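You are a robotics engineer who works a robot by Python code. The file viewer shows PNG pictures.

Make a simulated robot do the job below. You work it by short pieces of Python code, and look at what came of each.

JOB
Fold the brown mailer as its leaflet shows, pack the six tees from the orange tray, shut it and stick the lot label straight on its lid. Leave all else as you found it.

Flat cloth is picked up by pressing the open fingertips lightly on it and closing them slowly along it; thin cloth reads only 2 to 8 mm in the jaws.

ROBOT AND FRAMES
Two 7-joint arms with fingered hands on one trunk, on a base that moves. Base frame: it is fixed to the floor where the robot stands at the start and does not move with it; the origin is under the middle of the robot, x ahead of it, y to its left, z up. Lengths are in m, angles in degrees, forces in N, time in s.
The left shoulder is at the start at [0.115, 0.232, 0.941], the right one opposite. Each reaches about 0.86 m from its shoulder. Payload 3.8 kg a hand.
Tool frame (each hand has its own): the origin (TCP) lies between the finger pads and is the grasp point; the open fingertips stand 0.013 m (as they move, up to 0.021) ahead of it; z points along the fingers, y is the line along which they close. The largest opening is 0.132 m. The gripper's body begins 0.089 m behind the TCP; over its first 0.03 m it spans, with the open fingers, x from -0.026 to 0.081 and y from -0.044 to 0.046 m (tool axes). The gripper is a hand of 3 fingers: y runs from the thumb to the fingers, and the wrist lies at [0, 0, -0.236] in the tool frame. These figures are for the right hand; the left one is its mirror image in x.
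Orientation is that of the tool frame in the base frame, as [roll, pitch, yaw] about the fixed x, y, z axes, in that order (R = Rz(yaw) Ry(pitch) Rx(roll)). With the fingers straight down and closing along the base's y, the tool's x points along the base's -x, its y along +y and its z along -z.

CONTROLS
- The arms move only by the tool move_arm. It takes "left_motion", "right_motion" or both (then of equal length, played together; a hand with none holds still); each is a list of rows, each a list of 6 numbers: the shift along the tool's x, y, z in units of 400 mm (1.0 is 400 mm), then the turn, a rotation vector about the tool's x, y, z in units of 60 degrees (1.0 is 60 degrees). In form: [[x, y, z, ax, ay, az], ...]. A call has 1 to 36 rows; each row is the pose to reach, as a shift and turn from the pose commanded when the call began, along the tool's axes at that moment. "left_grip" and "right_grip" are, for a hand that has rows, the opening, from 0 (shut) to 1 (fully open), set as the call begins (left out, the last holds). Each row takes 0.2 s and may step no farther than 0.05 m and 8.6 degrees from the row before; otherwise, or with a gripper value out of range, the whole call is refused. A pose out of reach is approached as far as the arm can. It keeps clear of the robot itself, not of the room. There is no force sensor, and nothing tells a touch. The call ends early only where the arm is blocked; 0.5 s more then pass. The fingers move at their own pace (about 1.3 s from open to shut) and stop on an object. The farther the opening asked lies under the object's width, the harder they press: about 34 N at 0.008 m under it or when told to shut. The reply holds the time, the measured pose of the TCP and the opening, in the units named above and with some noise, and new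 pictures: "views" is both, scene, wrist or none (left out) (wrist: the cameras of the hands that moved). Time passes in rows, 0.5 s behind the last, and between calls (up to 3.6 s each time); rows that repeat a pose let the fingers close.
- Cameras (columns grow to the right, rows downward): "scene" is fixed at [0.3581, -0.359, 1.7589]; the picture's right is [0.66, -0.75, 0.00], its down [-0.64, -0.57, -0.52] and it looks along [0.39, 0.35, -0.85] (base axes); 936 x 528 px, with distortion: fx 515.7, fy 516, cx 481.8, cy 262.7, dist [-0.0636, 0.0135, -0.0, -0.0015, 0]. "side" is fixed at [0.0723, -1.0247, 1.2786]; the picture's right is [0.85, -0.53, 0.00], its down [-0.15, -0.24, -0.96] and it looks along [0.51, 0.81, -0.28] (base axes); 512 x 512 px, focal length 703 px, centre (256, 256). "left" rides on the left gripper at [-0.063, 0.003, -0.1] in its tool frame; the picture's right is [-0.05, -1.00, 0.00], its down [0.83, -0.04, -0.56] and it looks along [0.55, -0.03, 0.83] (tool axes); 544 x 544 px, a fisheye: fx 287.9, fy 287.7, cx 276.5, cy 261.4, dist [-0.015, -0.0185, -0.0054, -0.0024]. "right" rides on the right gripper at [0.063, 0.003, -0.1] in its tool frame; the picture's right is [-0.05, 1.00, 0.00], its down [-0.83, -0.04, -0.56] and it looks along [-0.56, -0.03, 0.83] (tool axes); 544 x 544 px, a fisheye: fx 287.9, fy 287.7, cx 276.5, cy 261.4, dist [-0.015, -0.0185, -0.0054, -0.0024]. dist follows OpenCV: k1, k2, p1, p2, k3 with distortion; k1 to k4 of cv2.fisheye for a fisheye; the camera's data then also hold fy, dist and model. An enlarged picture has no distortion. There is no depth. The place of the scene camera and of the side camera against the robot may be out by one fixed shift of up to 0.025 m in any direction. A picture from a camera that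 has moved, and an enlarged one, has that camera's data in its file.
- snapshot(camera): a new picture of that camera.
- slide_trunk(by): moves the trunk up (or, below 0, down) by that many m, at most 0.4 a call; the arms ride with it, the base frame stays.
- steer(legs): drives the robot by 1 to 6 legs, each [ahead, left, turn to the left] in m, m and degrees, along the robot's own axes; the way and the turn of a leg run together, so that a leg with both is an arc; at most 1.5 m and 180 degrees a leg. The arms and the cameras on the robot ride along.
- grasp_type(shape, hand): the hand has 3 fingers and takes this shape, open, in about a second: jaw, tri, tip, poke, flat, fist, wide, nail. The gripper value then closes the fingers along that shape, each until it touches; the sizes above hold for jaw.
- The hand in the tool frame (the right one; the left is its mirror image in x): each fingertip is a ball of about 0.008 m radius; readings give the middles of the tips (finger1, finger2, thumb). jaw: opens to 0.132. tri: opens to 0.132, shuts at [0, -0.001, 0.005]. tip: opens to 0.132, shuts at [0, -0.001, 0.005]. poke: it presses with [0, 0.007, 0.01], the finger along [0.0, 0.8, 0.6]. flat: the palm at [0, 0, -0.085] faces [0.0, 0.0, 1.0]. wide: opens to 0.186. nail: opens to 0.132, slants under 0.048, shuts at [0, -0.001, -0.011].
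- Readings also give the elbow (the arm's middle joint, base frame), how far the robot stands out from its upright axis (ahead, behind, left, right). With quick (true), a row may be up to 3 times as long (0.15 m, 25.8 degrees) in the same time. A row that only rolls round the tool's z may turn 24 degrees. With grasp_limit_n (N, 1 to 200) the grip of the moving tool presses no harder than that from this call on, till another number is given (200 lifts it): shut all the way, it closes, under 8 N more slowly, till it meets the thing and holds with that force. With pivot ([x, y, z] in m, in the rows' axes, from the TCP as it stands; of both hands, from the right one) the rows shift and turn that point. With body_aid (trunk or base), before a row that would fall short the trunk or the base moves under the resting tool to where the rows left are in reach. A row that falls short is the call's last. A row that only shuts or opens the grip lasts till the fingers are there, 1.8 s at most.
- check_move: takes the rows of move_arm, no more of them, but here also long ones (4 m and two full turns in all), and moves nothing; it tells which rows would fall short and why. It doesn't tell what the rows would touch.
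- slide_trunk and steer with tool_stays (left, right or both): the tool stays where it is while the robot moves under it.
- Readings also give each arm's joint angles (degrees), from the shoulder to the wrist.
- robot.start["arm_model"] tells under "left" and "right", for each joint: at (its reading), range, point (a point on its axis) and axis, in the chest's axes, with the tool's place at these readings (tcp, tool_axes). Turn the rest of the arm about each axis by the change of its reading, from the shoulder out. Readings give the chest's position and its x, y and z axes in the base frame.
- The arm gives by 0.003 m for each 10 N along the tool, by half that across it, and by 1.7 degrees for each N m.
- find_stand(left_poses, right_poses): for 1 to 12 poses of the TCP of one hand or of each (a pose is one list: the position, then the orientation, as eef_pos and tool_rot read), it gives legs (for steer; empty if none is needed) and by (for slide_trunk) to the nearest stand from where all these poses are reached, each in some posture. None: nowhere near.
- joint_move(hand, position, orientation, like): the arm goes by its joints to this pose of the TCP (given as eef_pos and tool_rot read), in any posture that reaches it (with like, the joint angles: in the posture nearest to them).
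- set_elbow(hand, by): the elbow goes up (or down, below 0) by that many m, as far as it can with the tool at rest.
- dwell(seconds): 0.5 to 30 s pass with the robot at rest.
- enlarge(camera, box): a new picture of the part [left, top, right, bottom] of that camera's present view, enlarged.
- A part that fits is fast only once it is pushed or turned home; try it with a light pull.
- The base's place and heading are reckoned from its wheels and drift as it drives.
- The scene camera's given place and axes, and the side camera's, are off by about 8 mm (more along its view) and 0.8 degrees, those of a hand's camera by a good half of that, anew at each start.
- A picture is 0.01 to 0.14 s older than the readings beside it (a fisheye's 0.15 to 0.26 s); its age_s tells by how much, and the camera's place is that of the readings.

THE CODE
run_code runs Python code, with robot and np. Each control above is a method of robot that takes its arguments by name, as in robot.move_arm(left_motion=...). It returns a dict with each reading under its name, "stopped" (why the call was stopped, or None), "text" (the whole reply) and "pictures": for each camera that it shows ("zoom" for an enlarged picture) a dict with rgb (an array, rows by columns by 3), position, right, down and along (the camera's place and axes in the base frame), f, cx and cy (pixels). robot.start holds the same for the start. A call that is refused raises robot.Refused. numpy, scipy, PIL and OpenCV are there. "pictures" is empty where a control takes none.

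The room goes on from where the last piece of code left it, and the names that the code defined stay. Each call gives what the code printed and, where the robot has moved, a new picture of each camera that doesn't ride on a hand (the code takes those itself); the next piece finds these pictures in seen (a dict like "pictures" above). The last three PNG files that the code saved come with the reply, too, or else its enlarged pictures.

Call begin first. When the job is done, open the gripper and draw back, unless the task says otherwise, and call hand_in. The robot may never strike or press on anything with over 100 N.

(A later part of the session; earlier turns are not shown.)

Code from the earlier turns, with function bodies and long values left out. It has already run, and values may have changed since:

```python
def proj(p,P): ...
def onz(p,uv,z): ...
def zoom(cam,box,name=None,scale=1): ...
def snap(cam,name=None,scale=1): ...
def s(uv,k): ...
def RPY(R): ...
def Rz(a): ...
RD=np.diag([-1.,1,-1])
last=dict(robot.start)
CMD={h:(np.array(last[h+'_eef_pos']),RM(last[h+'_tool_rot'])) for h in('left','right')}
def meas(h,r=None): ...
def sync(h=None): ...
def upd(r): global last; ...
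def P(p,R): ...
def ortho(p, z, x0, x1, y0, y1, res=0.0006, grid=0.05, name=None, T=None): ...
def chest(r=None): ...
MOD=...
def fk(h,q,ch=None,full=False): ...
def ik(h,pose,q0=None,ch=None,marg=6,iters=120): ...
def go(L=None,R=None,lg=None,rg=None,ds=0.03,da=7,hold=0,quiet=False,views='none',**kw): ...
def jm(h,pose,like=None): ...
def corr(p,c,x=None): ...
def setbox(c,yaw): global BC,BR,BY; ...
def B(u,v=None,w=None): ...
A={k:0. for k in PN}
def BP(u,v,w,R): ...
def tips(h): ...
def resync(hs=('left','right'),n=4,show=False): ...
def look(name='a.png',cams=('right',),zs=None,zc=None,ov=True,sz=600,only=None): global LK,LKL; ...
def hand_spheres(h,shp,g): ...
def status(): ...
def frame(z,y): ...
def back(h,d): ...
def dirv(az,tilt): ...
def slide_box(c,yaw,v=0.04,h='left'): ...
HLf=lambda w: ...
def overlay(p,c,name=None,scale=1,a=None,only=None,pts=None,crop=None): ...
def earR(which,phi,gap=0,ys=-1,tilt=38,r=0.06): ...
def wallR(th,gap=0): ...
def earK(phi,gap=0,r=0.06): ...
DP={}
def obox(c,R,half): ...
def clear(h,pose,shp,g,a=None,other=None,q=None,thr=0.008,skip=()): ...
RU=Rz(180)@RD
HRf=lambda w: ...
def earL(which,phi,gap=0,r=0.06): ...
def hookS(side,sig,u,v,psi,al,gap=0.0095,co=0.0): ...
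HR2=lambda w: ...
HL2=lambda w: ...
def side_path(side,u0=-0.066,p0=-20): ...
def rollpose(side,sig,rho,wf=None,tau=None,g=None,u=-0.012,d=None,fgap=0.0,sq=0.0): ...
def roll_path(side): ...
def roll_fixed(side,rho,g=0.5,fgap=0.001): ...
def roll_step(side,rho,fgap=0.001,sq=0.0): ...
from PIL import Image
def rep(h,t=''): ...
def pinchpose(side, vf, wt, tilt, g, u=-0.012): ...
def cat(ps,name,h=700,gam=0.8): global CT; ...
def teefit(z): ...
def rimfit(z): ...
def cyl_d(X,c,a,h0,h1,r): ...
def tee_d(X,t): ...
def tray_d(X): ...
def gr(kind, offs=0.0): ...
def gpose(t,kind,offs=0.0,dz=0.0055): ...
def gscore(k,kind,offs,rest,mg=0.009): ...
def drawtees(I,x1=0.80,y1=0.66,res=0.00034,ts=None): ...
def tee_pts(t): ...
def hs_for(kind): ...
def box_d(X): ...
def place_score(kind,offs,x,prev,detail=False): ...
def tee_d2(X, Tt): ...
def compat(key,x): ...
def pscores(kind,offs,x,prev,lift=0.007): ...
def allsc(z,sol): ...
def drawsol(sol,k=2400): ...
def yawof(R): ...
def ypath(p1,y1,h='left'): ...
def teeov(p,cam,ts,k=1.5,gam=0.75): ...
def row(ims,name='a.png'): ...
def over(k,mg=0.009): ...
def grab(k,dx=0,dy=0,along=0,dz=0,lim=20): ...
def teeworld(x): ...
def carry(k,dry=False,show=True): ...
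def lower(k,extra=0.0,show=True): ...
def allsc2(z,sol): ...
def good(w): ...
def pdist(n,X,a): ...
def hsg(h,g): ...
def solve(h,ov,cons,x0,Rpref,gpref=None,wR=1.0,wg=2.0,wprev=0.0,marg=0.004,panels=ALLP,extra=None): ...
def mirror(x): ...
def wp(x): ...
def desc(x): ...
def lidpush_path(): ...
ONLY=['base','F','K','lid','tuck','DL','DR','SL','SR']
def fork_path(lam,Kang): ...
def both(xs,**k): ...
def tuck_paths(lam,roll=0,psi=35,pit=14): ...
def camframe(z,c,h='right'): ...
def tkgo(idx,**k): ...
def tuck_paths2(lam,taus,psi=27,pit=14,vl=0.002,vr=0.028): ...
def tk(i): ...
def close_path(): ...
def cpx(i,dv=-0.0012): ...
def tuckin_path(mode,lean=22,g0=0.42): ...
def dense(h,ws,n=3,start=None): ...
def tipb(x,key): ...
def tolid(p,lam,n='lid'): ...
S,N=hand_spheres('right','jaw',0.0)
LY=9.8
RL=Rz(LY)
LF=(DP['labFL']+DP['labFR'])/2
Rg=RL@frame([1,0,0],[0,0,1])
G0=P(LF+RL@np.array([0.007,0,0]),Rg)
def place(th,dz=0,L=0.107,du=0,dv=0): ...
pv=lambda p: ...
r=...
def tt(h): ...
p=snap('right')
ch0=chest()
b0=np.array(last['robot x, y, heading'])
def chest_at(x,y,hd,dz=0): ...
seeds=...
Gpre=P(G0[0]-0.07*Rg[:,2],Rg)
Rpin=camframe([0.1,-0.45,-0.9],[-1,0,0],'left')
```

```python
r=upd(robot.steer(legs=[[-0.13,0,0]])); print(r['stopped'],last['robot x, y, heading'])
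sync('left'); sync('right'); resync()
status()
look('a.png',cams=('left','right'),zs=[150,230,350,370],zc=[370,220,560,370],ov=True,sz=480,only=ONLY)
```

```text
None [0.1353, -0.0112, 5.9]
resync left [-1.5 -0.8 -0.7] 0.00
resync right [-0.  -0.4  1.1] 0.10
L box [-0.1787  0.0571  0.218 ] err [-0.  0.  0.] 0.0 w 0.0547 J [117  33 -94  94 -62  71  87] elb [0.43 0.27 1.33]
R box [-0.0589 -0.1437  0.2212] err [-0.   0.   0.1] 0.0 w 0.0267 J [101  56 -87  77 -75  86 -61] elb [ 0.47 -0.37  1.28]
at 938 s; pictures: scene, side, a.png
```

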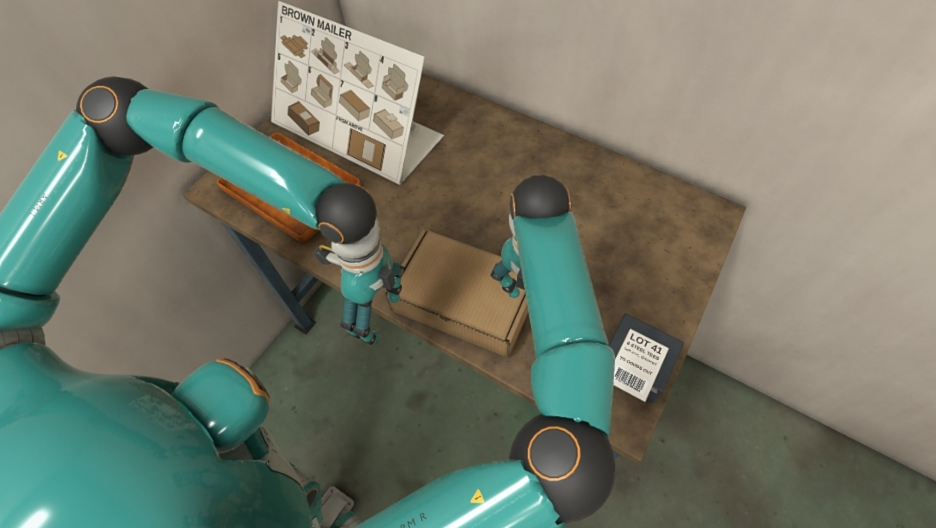

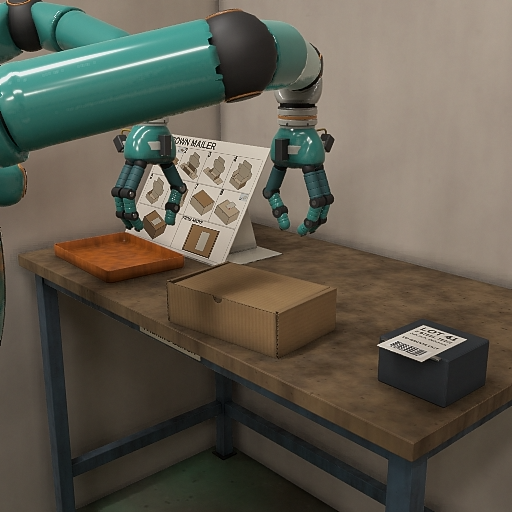

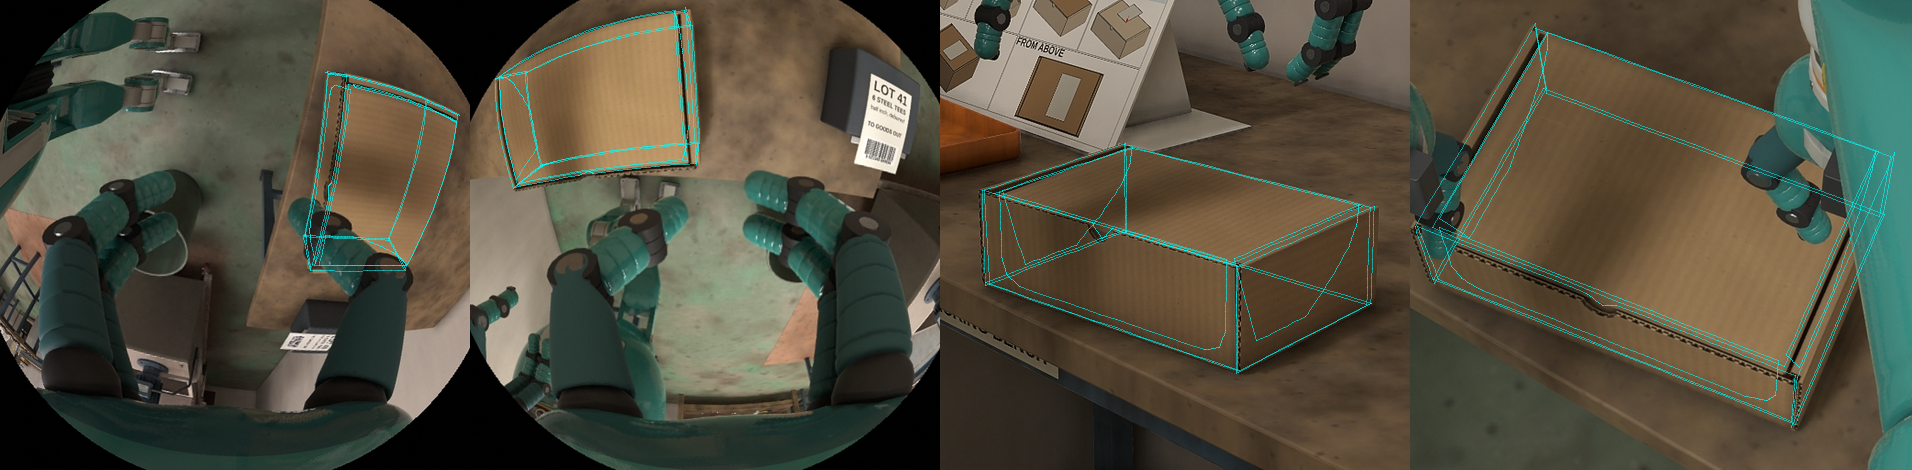

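```python
go(R=P(np.array([0.675,-0.385,0.99]),RL@RU),rg=0.5)
resync(('right',),3)
pa=snap('right'); Image.fromarray(pa['rgb']).resize((1088,1088),Image.BICUBIC).save('a.png')
```

```text
L box [-0.1786  0.0572  0.218 ] err [-0.   0.1  0. ] 0.0 w 0.0547 J [118  33 -94  94 -62  71  87] elb [0.43 0.27 1.33]
R box [-0.1447 -0.3443  0.1902] err [ 1.7 -1.5  3.7] 0.2 w 0.0652 J [ 92  79 -88  79 -75  82 -76] elb [ 0.4  -0.48  1.26]
resync right [ 2.  -0.9  3.6] 0.16
at 942 s; pictures: scene, side, a.png
```

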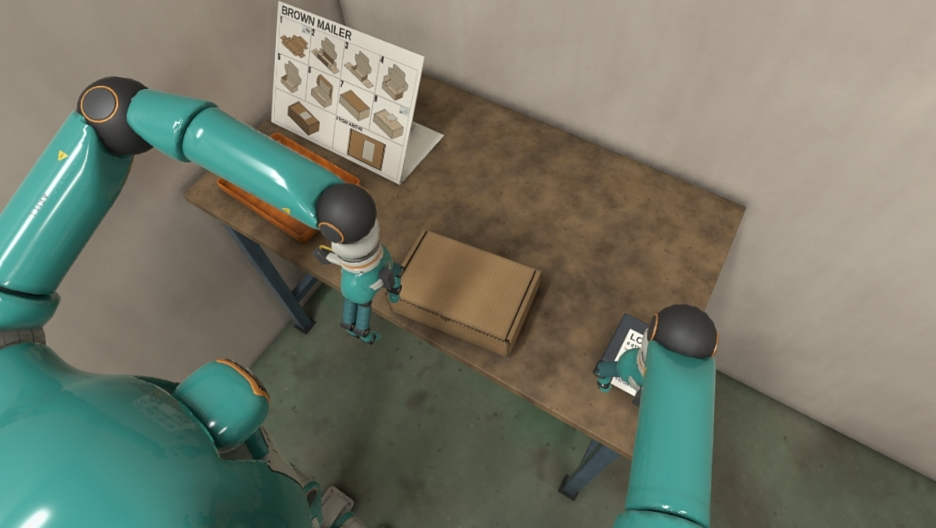

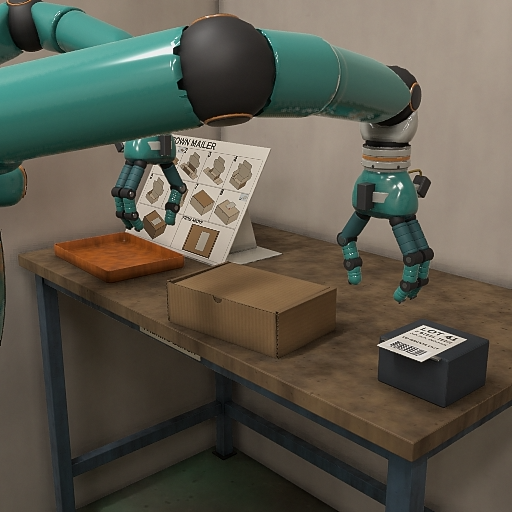

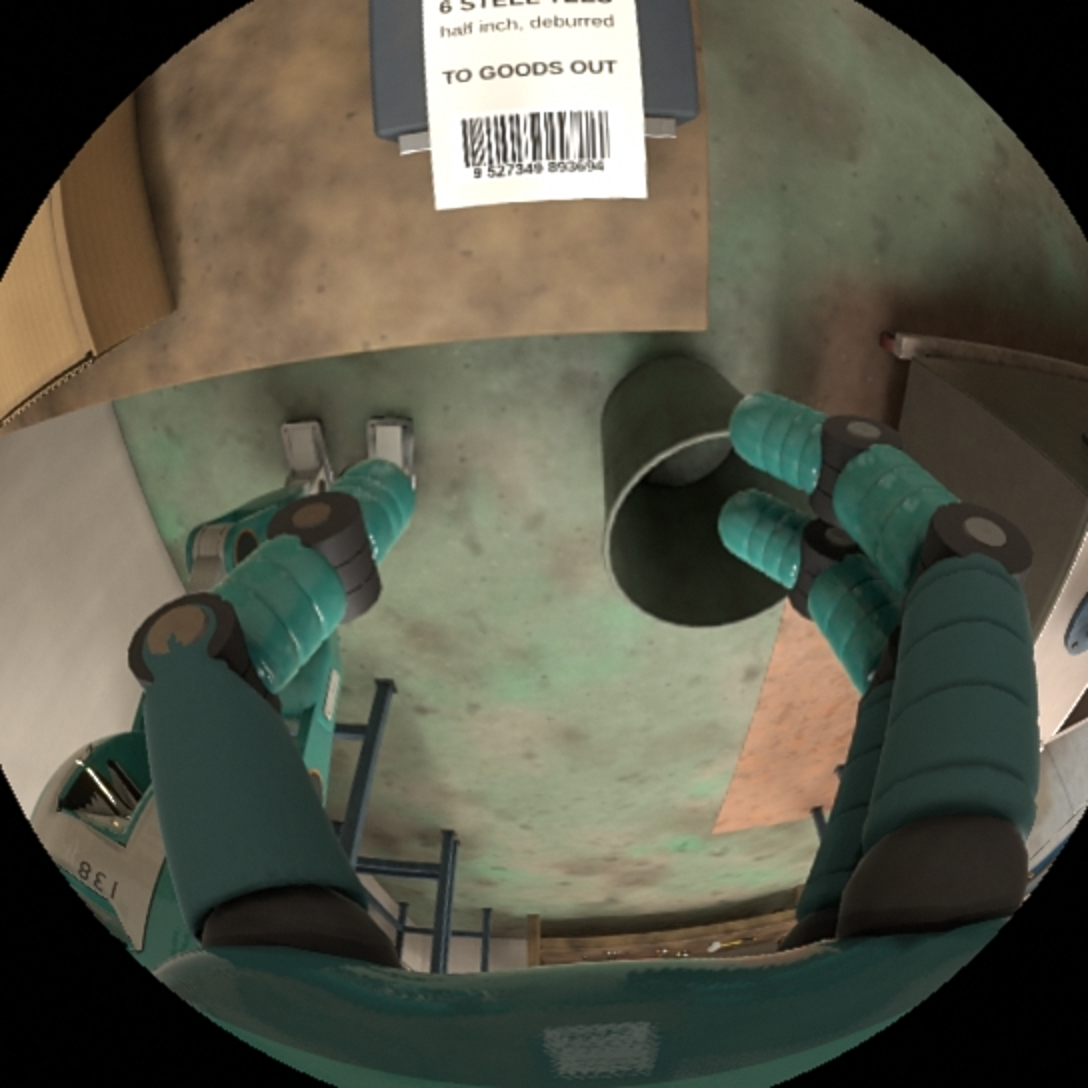

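```python
q=corr(pa,'right')
for n,uv,z in (('FL',(436,209),0.878),('FR',(647,198),0.878),('barL',(400,154),0.876),('barR',(676,137),0.876),('dispL',(378,138),0.874),('dispR',(696,119),0.874),('Lside',(424,0),0.878),('Rside',(636,0),0.878)):
    X=onz(q,s(uv,2),z); print(n,np.round(X,4),np.round(RL.T@(X-LF),4))
Gp=P(LF+RL@np.array([-0.09,0,0.10]),Rg)
q0=np.array(last['right_joint angles'],float)
for sd in ([10,35,-5,95,0,-15,20],[30,50,-40,105,-50,-30,60],[30,60,-45,105,100,40,-50],[40,60,-50,105,-60,30,80]):
    q1,e,an,mg=ik('right',Gp,sd); print(np.round(q1),round(e,4),int(mg))
    for t in np.linspace(0,1,7):
        p,R,pts,_=fk('right',q0*(1-t)+q1*t,None,True) if False else fk('right',q0*(1-t)+q1*t,chest(),True); print('    ',np.round(p,2),np.round(R[:,2],1),np.round(pts[3],2))
print(np.round(ik('right',G0,[10,35,-5,95,0,-15,20])[0]))
```

```text
FL [ 0.726 -0.334  0.878] [ 0.0012  0.0394 -0.0002]
FR [ 0.7383 -0.4087  0.878 ] [ 0.0006 -0.0364 -0.0002]
barL [ 0.7474 -0.3182  0.876 ] [ 0.025   0.0512 -0.0022]
barR [ 0.7643 -0.4162  0.876 ] [ 0.025  -0.0482 -0.0022]
dispL [ 0.7543 -0.3086  0.874 ] [ 0.0334  0.0596 -0.0042]
dispR [ 0.7737 -0.423   0.874 ] [ 0.0331 -0.0565 -0.0042]
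Lside [ 0.8146 -0.3194  0.878 ] [ 0.091   0.0386 -0.0002]
Rside [ 0.8207 -0.395   0.878 ] [ 0.0842 -0.0369 -0.0002]
[-13.  44.  10. 118.  14.  -9.  32.] 0.0 24
     [ 0.68 -0.39  0.99] [-0. -0. -1.] [ 0.4  -0.48  1.26]
     [ 0.66 -0.22  0.94] [-0.   0.5 -0.9] [ 0.41 -0.48  1.2 ]
     [ 0.64 -0.11  0.96] [ 0.   0.8 -0.5] [ 0.4  -0.48  1.13]
     [ 0.64 -0.07  1.01] [ 0.2  1.  -0.1] [ 0.36 -0.48  1.06]
     [ 0.67 -0.13  1.04] [0.5 0.8 0.2] [ 0.3  -0.49  1.  ]
     [ 0.68 -0.25  1.03] [0.8 0.5 0.2] [ 0.21 -0.49  0.97]
     [ 0.64 -0.39  0.98] [ 1.   0.2 -0. ] [ 0.12 -0.48  0.96]
[-14.  51.   6. 118. -31. -10.  82.] 0.0 25
     [ 0.68 -0.39  0.99] [-0. -0. -1.] [ 0.4  -0.48  1.26]
     [ 0.67 -0.26  0.93] [ 0.   0.4 -0.9] [ 0.4  -0.48  1.2 ]
     [ 0.66 -0.16  0.92] [ 0.1  0.7 -0.7] [ 0.39 -0.49  1.14]
     [ 0.65 -0.12  0.94] [ 0.3  0.9 -0.4] [ 0.35 -0.5   1.07]
     [ 0.67 -0.15  0.97] [ 0.5  0.8 -0.1] [ 0.29 -0.5   1.02]
     [ 0.67 -0.24  0.98] [0.8 0.6 0. ] [ 0.21 -0.51  0.99]
     [ 0.64 -0.39  0.98] [ 1.   0.2 -0. ] [ 0.12 -0.51  0.99]
[ -2.  88. -31. 119. 114.  45. -38.] 0.0 24
     [ 0.68 -0.39  0.99] [-0. -0. -1.] [ 0.4  -0.48  1.26]
     [ 0.6  -0.26  0.96] [-0.2  0.6 -0.8] [ 0.38 -0.5   1.22]
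     [ 0.56 -0.19  1.02] [-0.2  0.9 -0.3] [ 0.36 -0.52  1.19]
     [ 0.58 -0.18  1.08] [0.  1.  0.2] [ 0.32 -0.53  1.16]
     [ 0.62 -0.24  1.11] [0.5 0.8 0.4] [ 0.29 -0.55  1.15]
     [ 0.66 -0.32  1.07] [0.8 0.5 0.3] [ 0.25 -0.56  1.15]
     [ 0.64 -0.39  0.98] [ 1.   0.2 -0. ] [ 0.21 -0.57  1.15]
[-14.  49.   7. 118. -19.  -9.  68.] 0.0 24
     [ 0.68 -0.39  0.99] [-0. -0. -1.] [ 0.4  -0.48  1.26]
     [ 0.67 -0.25  0.93] [ 0.   0.4 -0.9] [ 0.4  -0.48  1.2 ]
     [ 0.65 -0.14  0.93] [ 0.1  0.7 -0.7] [ 0.39 -0.48  1.13]
     [ 0.65 -0.1   0.96] [ 0.2  0.9 -0.3] [ 0.35 -0.49  1.07]
     [ 0.67 -0.14  0.99] [ 0.5  0.9 -0.1] [ 0.29 -0.5   1.02]
     [ 0.68 -0.24  1.  ] [0.8 0.6 0.1] [ 0.21 -0.5   0.99]
     [ 0.64 -0.39  0.98] [ 1.   0.2 -0. ] [ 0.12 -0.5   0.98]
[ 5. 36. -1. 89.  8.  4. 28.]
at 942 s; pictures: none, as the robot has not moved
```

```python
LF=LF+RL@np.array([0.001,0.001,0])
go(L=P(np.array([0.60,0.24,1.06]),CMD['left'][1]),R=P(np.array([0.64,-0.45,1.10]),CMD['right'][1]),rg=0.22)
Gp=P(LF+RL@np.array([-0.07,-0.05,0.19]),Rg)
q0=np.array(last['right_joint angles'],float); q1=ik('right',Gp,[10,35,-5,95,0,-15,20])[0]; print(np.round(q1))
sw=np.array([fk('right',q0*(1-t)+q1*t)[0] for t in np.linspace(0,1,11)]); print(sw.min(0),sw.max(0))
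if sw[:,2].min()>0.99 and sw[:,1].max()<0.05:
    jm('right',Gp,like=q1)
```

```text
L box [-0.027   0.2751  0.2582] err [ 2.1 -0.4  1.7] 0.0 w 0.0547 J [110  61 -95  87 -63  84  53] elb [0.37 0.42 1.32]
R box [-0.2017 -0.3934  0.2906] err [-2.3  0.8 -5.9] 0.0 w 0.0289 J [ 98  90 -84  79 -74  95 -84] elb [ 0.34 -0.51  1.3 ]
[-12.  60.  18. 116.  28. -12.  35.]
[ 0.637  -0.4497  1.053 ] [ 0.71   -0.1484  1.1464]
L box [-0.0269  0.2753  0.2583] err [ 2.1 -0.3  1.8] 0.0 w 0.0547 J [110  61 -96  86 -63  83  53] elb [0.37 0.42 1.32]
R box [-0.1644 -0.3874  0.2699] err [-0.5  0.3  5.2] 0.4 w 0.029 J [-13  64  15 116   5 -11  62] elb [ 0.15 -0.55  1.05]
at 950 s; pictures: scene, side
```

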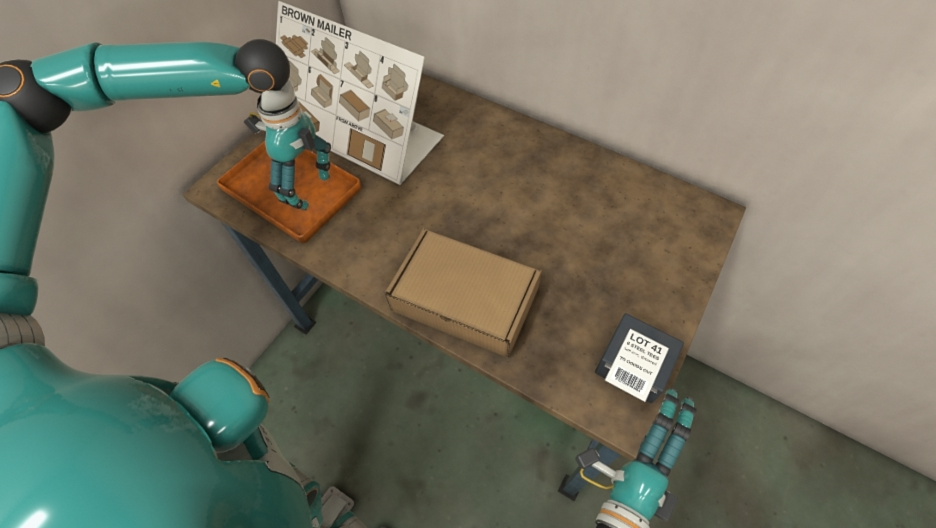

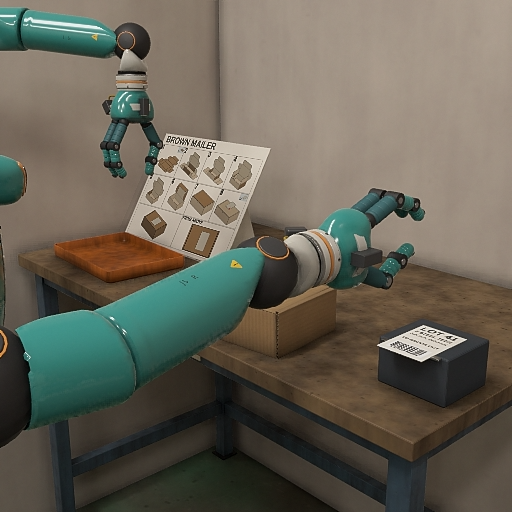

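```python
pbox=zoom('scene',[375,220,555,365])
def orthobox(p,c,z=0.8825,res=0.00025,ur=(-0.1,0.1),vr=(-0.15,0.15),grid=0.02):
    return ortho(corr(p,c),0,ur[0],ur[1],vr[0],vr[1],res=res,grid=grid,T=lambda X:B(X+np.array([0,0,z-BC[2]])))
orthobox(pbox,'scene').save('b.png')
Gpre=P(LF+RL@np.array([-0.045,0,0.0]),Rg)
go(R=[P(LF+RL@np.array([-0.06,0,0.05]),Rg),Gpre],ds=0.02)
resync(('right',),4); go(R=Gpre)
look('a.png',cams=('right',),zs=[330,290,450,410],zc=[570,330,690,440],ov=False,sz=620)
```

```text
L box [-0.0269  0.2753  0.2583] err [ 2.1 -0.3  1.8] 0.0 w 0.0547 J [110  61 -96  86 -63  83  53] elb [0.37 0.42 1.32]
R box [-0.1295 -0.3424  0.0761] err [ 2.9 -0.9  1.4] 0.4 w 0.029 J [ -3  35   2  96 -11   5  46] elb [ 0.16 -0.44  0.92]
resync right [3.1 0.1 1.9] 0.40
L box [-0.027   0.2754  0.2584] err [ 2.  -0.2  1.9] 0.0 w 0.0547 J [110  61 -96  86 -63  83  53] elb [0.37 0.42 1.32]
R box [-0.1337 -0.3421  0.0736] err [-1.3 -0.6 -1.1] 0.2 w 0.029 J [ -4  35   2  96 -11   4  46] elb [ 0.16 -0.44  0.92]
at 956 s; pictures: scene, side, b.png, a.png
```

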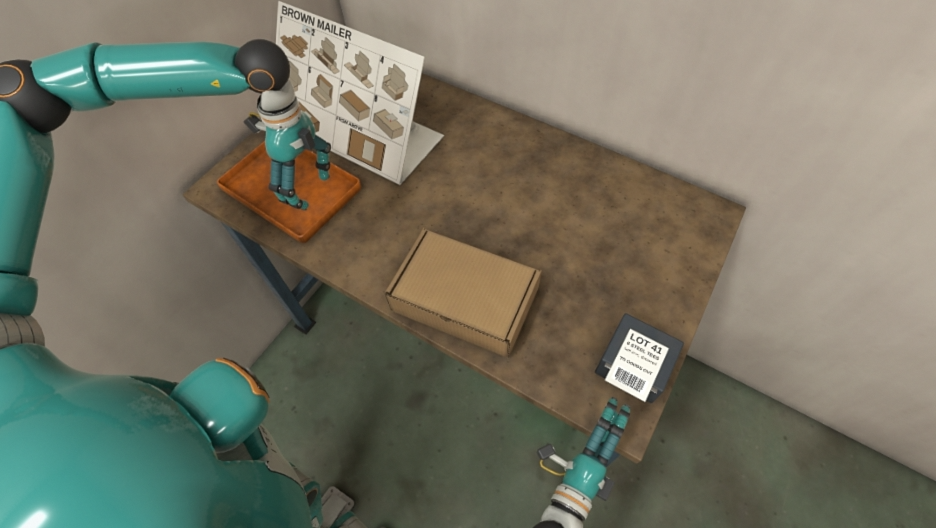

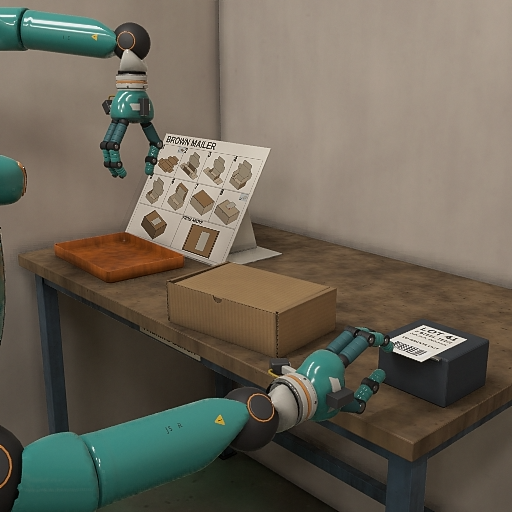

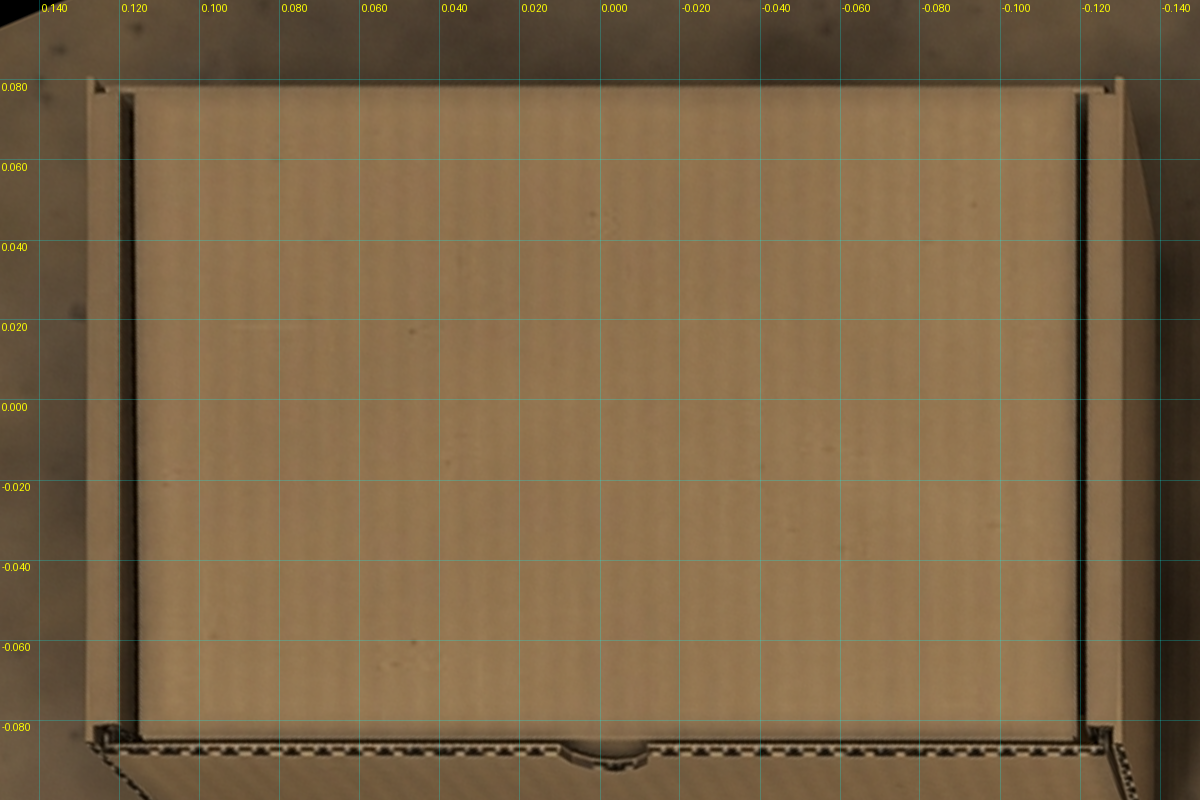

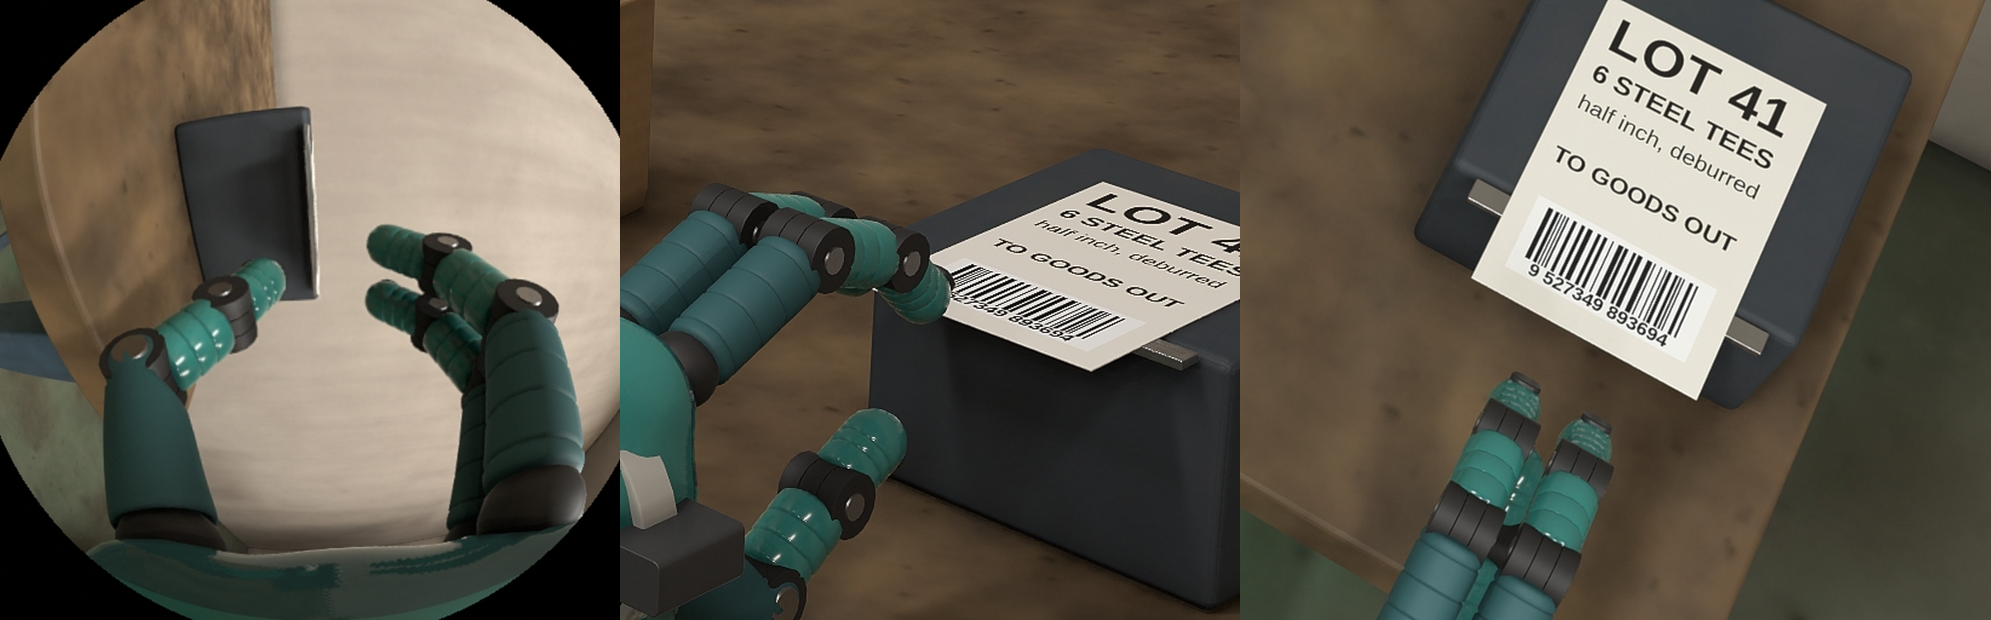

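```python
pz=zoom('right',[200,80,380,300])
LW,LL=0.076,0.114
Lc=np.array([LF+RL@np.array(d) for d in ([0,LW/2,0],[0,-LW/2,0],[LL,-LW/2,0],[LL,LW/2,0])])
overlay(pz,'right','a.png',scale=2,only=[],pts=np.vstack([Lc,tips('right')]))
print(pz['rgb'].shape); print(np.round(proj(corr(pz,'right'),Lc)*2,0)); print(corr(pz,'right')['position'], meas('right')[0], tt('right'))
ps=zoom('scene',[570,330,690,440]); overlay(ps,'scene','b.png',scale=1.5,only=[],pts=np.vstack([Lc,tips('right')]))
ps=zoom('side',[340,300,450,410]); overlay(ps,'side','c.png',scale=1.5,only=[],pts=np.vstack([Lc,tips('right')]))
```

```text
(544, 544, 3)
[[489. 375.]
 [511. 925.]
 [495. 653.]
 [479. 281.]]
[ 0.5774 -0.3379  0.8766] [ 0.6869 -0.3804  0.8771] [[ 12.3  23.2   6.3]
 [-12.5  23.5   5.3]
 [ -0.9 -22.3   4. ]]
at 956 s; pictures: a.png, b.png, c.png
```

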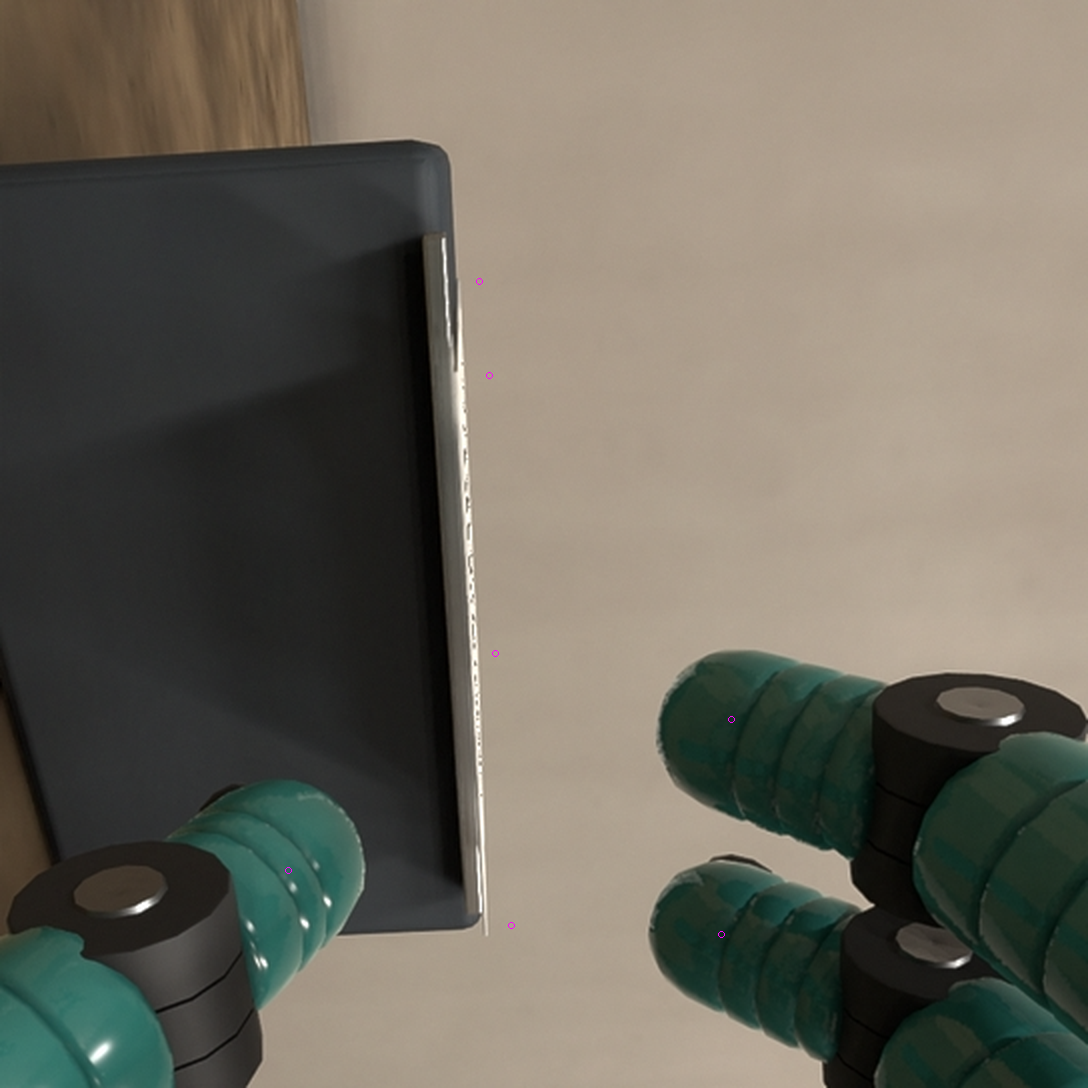

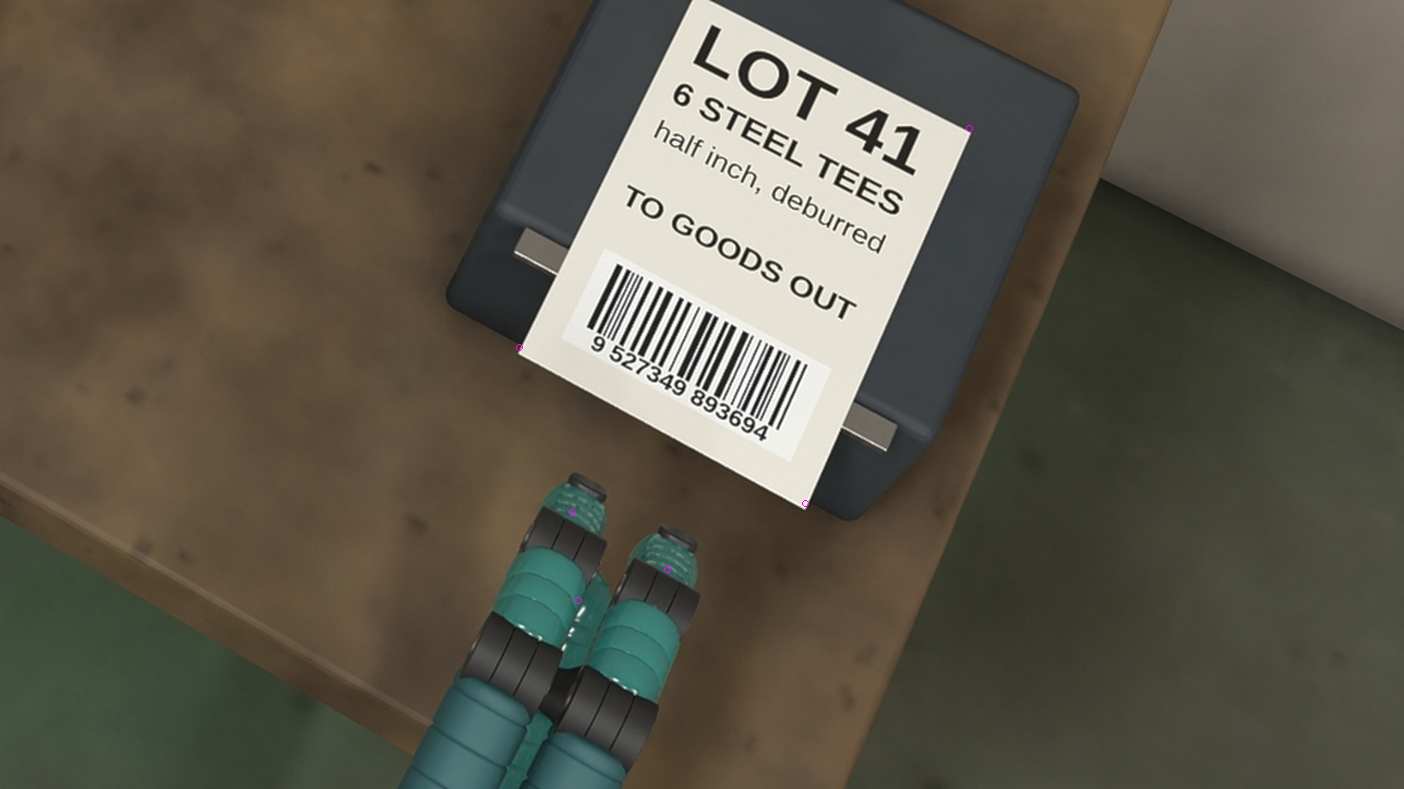

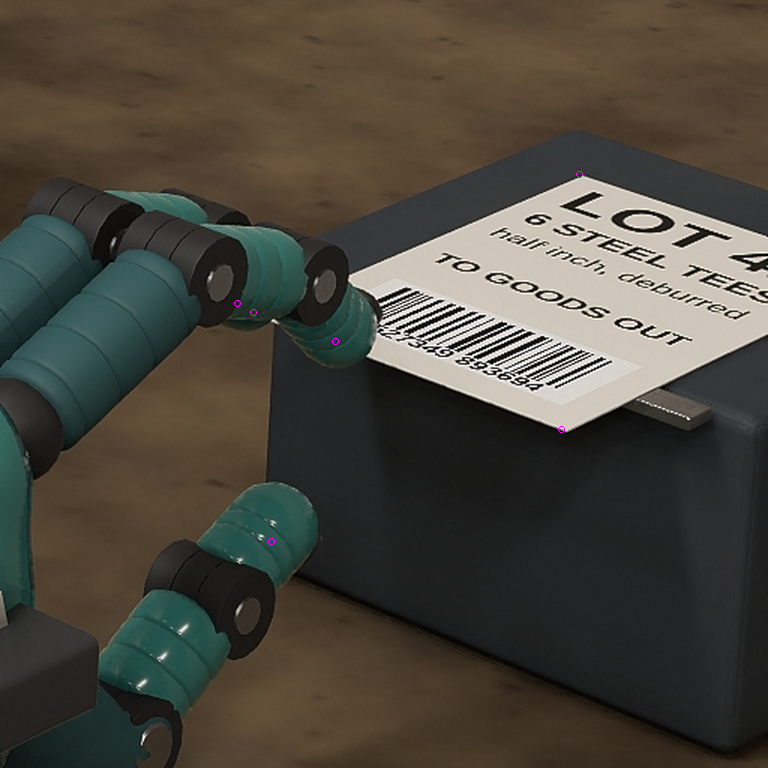

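```python
GZ=-0.0022
go(R=P(LF+RL@np.array([-0.02,0,GZ]),Rg),rg=0.14,ds=0.01,quiet=True)
G1=P(LF+RL@np.array([0.006,0,GZ]),Rg)
go(R=G1,ds=0.006,hold=2)
print(np.round(RL.T@(meas('right')[0]-LF)*1000,1))
pz=zoom('right',[200,100,380,320]); ps=zoom('scene',[580,340,680,430]); pd_=zoom('side',[360,310,450,400])
def hcat(ims,name,h=650):
    ims=[i if isinstance(i,Image.Image) else Image.fromarray(i['rgb']) for i in ims]
    ims=[i.resize((int(i.width*h/i.height),h),Image.LANCZOS) for i in ims]
    ims=[i.crop(((i.width-h)//2,0,(i.width+h)//2,h)) if i.width>h*1.2 else i for i in ims]
    S=Image.new('RGB',(sum(i.width for i in ims),h)); x=0
    for i in ims: S.paste(i,(x,0)); x+=i.width
    S.save(name)
hcat([pz,ps,pd_],'a.png')
```

```text
L box [-0.027   0.2754  0.2583] err [ 2.  -0.2  1.8] 0.0 w 0.0547 J [110  61 -96  86 -63  83  53] elb [0.36 0.42 1.32]
R box [-0.0857 -0.3485  0.0742] err [-3.8 -0.1  1.7] 0.2 w 0.0178 J [  5  35   0  88 -11   4  46] elb [ 0.21 -0.43  0.92]
[ 2.2 -0.6 -0.5]
at 959 s; pictures: scene, side, a.png
```

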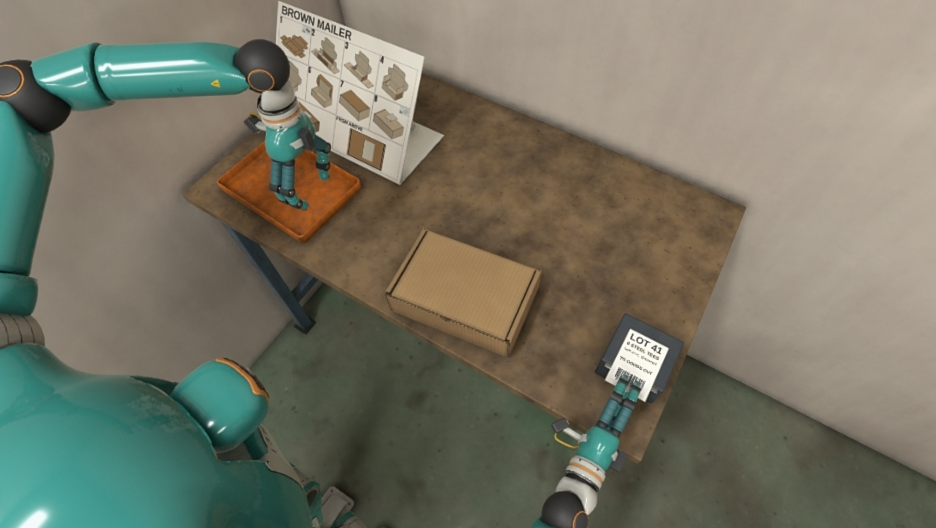

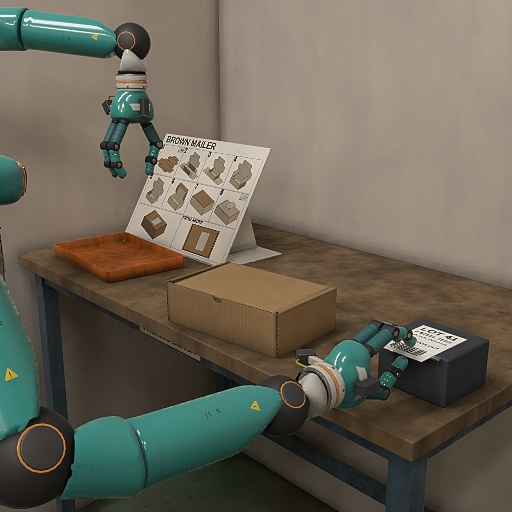

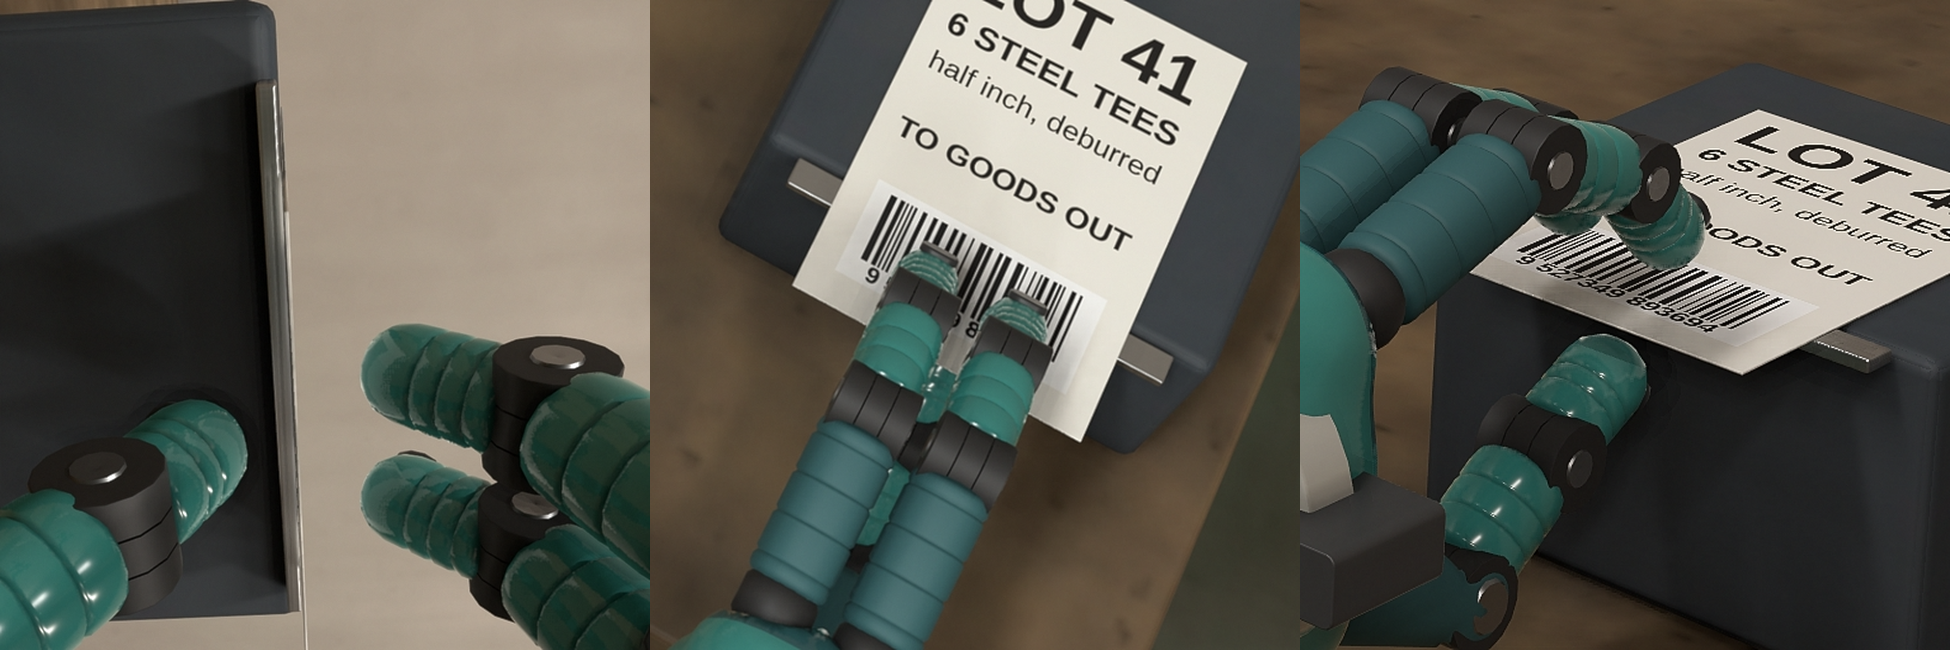

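```python
go(R=P(CMD['right'][0]+RL@np.array([0.004,0.0005,-0.001]),Rg),ds=0.002,hold=2)
print(np.round(RL.T@(meas('right')[0]-LF)*1000,1))
go(rg=0.06,hold=2,quiet=True)
pz0=zoom('right',[200,100,380,320])
go(rg=0.0,hold=5,grasp_limit_n=10)
print(tt('right'))
pz=zoom('right',[200,100,380,320]); ps=zoom('scene',[580,330,690,430]); pd_=zoom('side',[360,305,470,415])
hcat([pz,ps,pd_],'a.png'); hcat([pz0],'b.png')
```

```text
L box [-0.0269  0.2753  0.2583] err [ 2.1 -0.3  1.8] 0.0 w 0.0547 J [110  61 -96  86 -63  83  53] elb [0.36 0.42 1.32]
R box [-0.0796 -0.3488  0.073 ] err [-1.8 -0.4  1.5] 0.2 w 0.0178 J [  6  35   0  87 -11   4  45] elb [ 0.21 -0.43  0.92]
[ 8.3 -0.1 -1.7]
L box [-0.027   0.2754  0.2583] err [ 2.  -0.2  1.8] 0.0 w 0.0547 J [110  61 -96  86 -63  83  53] elb [0.36 0.42 1.32]
R box [-0.0795 -0.3489  0.0731] err [-1.7 -0.4  1.6] 0.2 w 0.0 J [  6  35   0  87 -11   4  45] elb [ 0.21 -0.43  0.92]
[[ 11.2   5.4   4.9]
 [-12.    7.    3.6]
 [  1.   -5.9   3.9]]
at 963 s; pictures: scene, side, a.png, b.png
```

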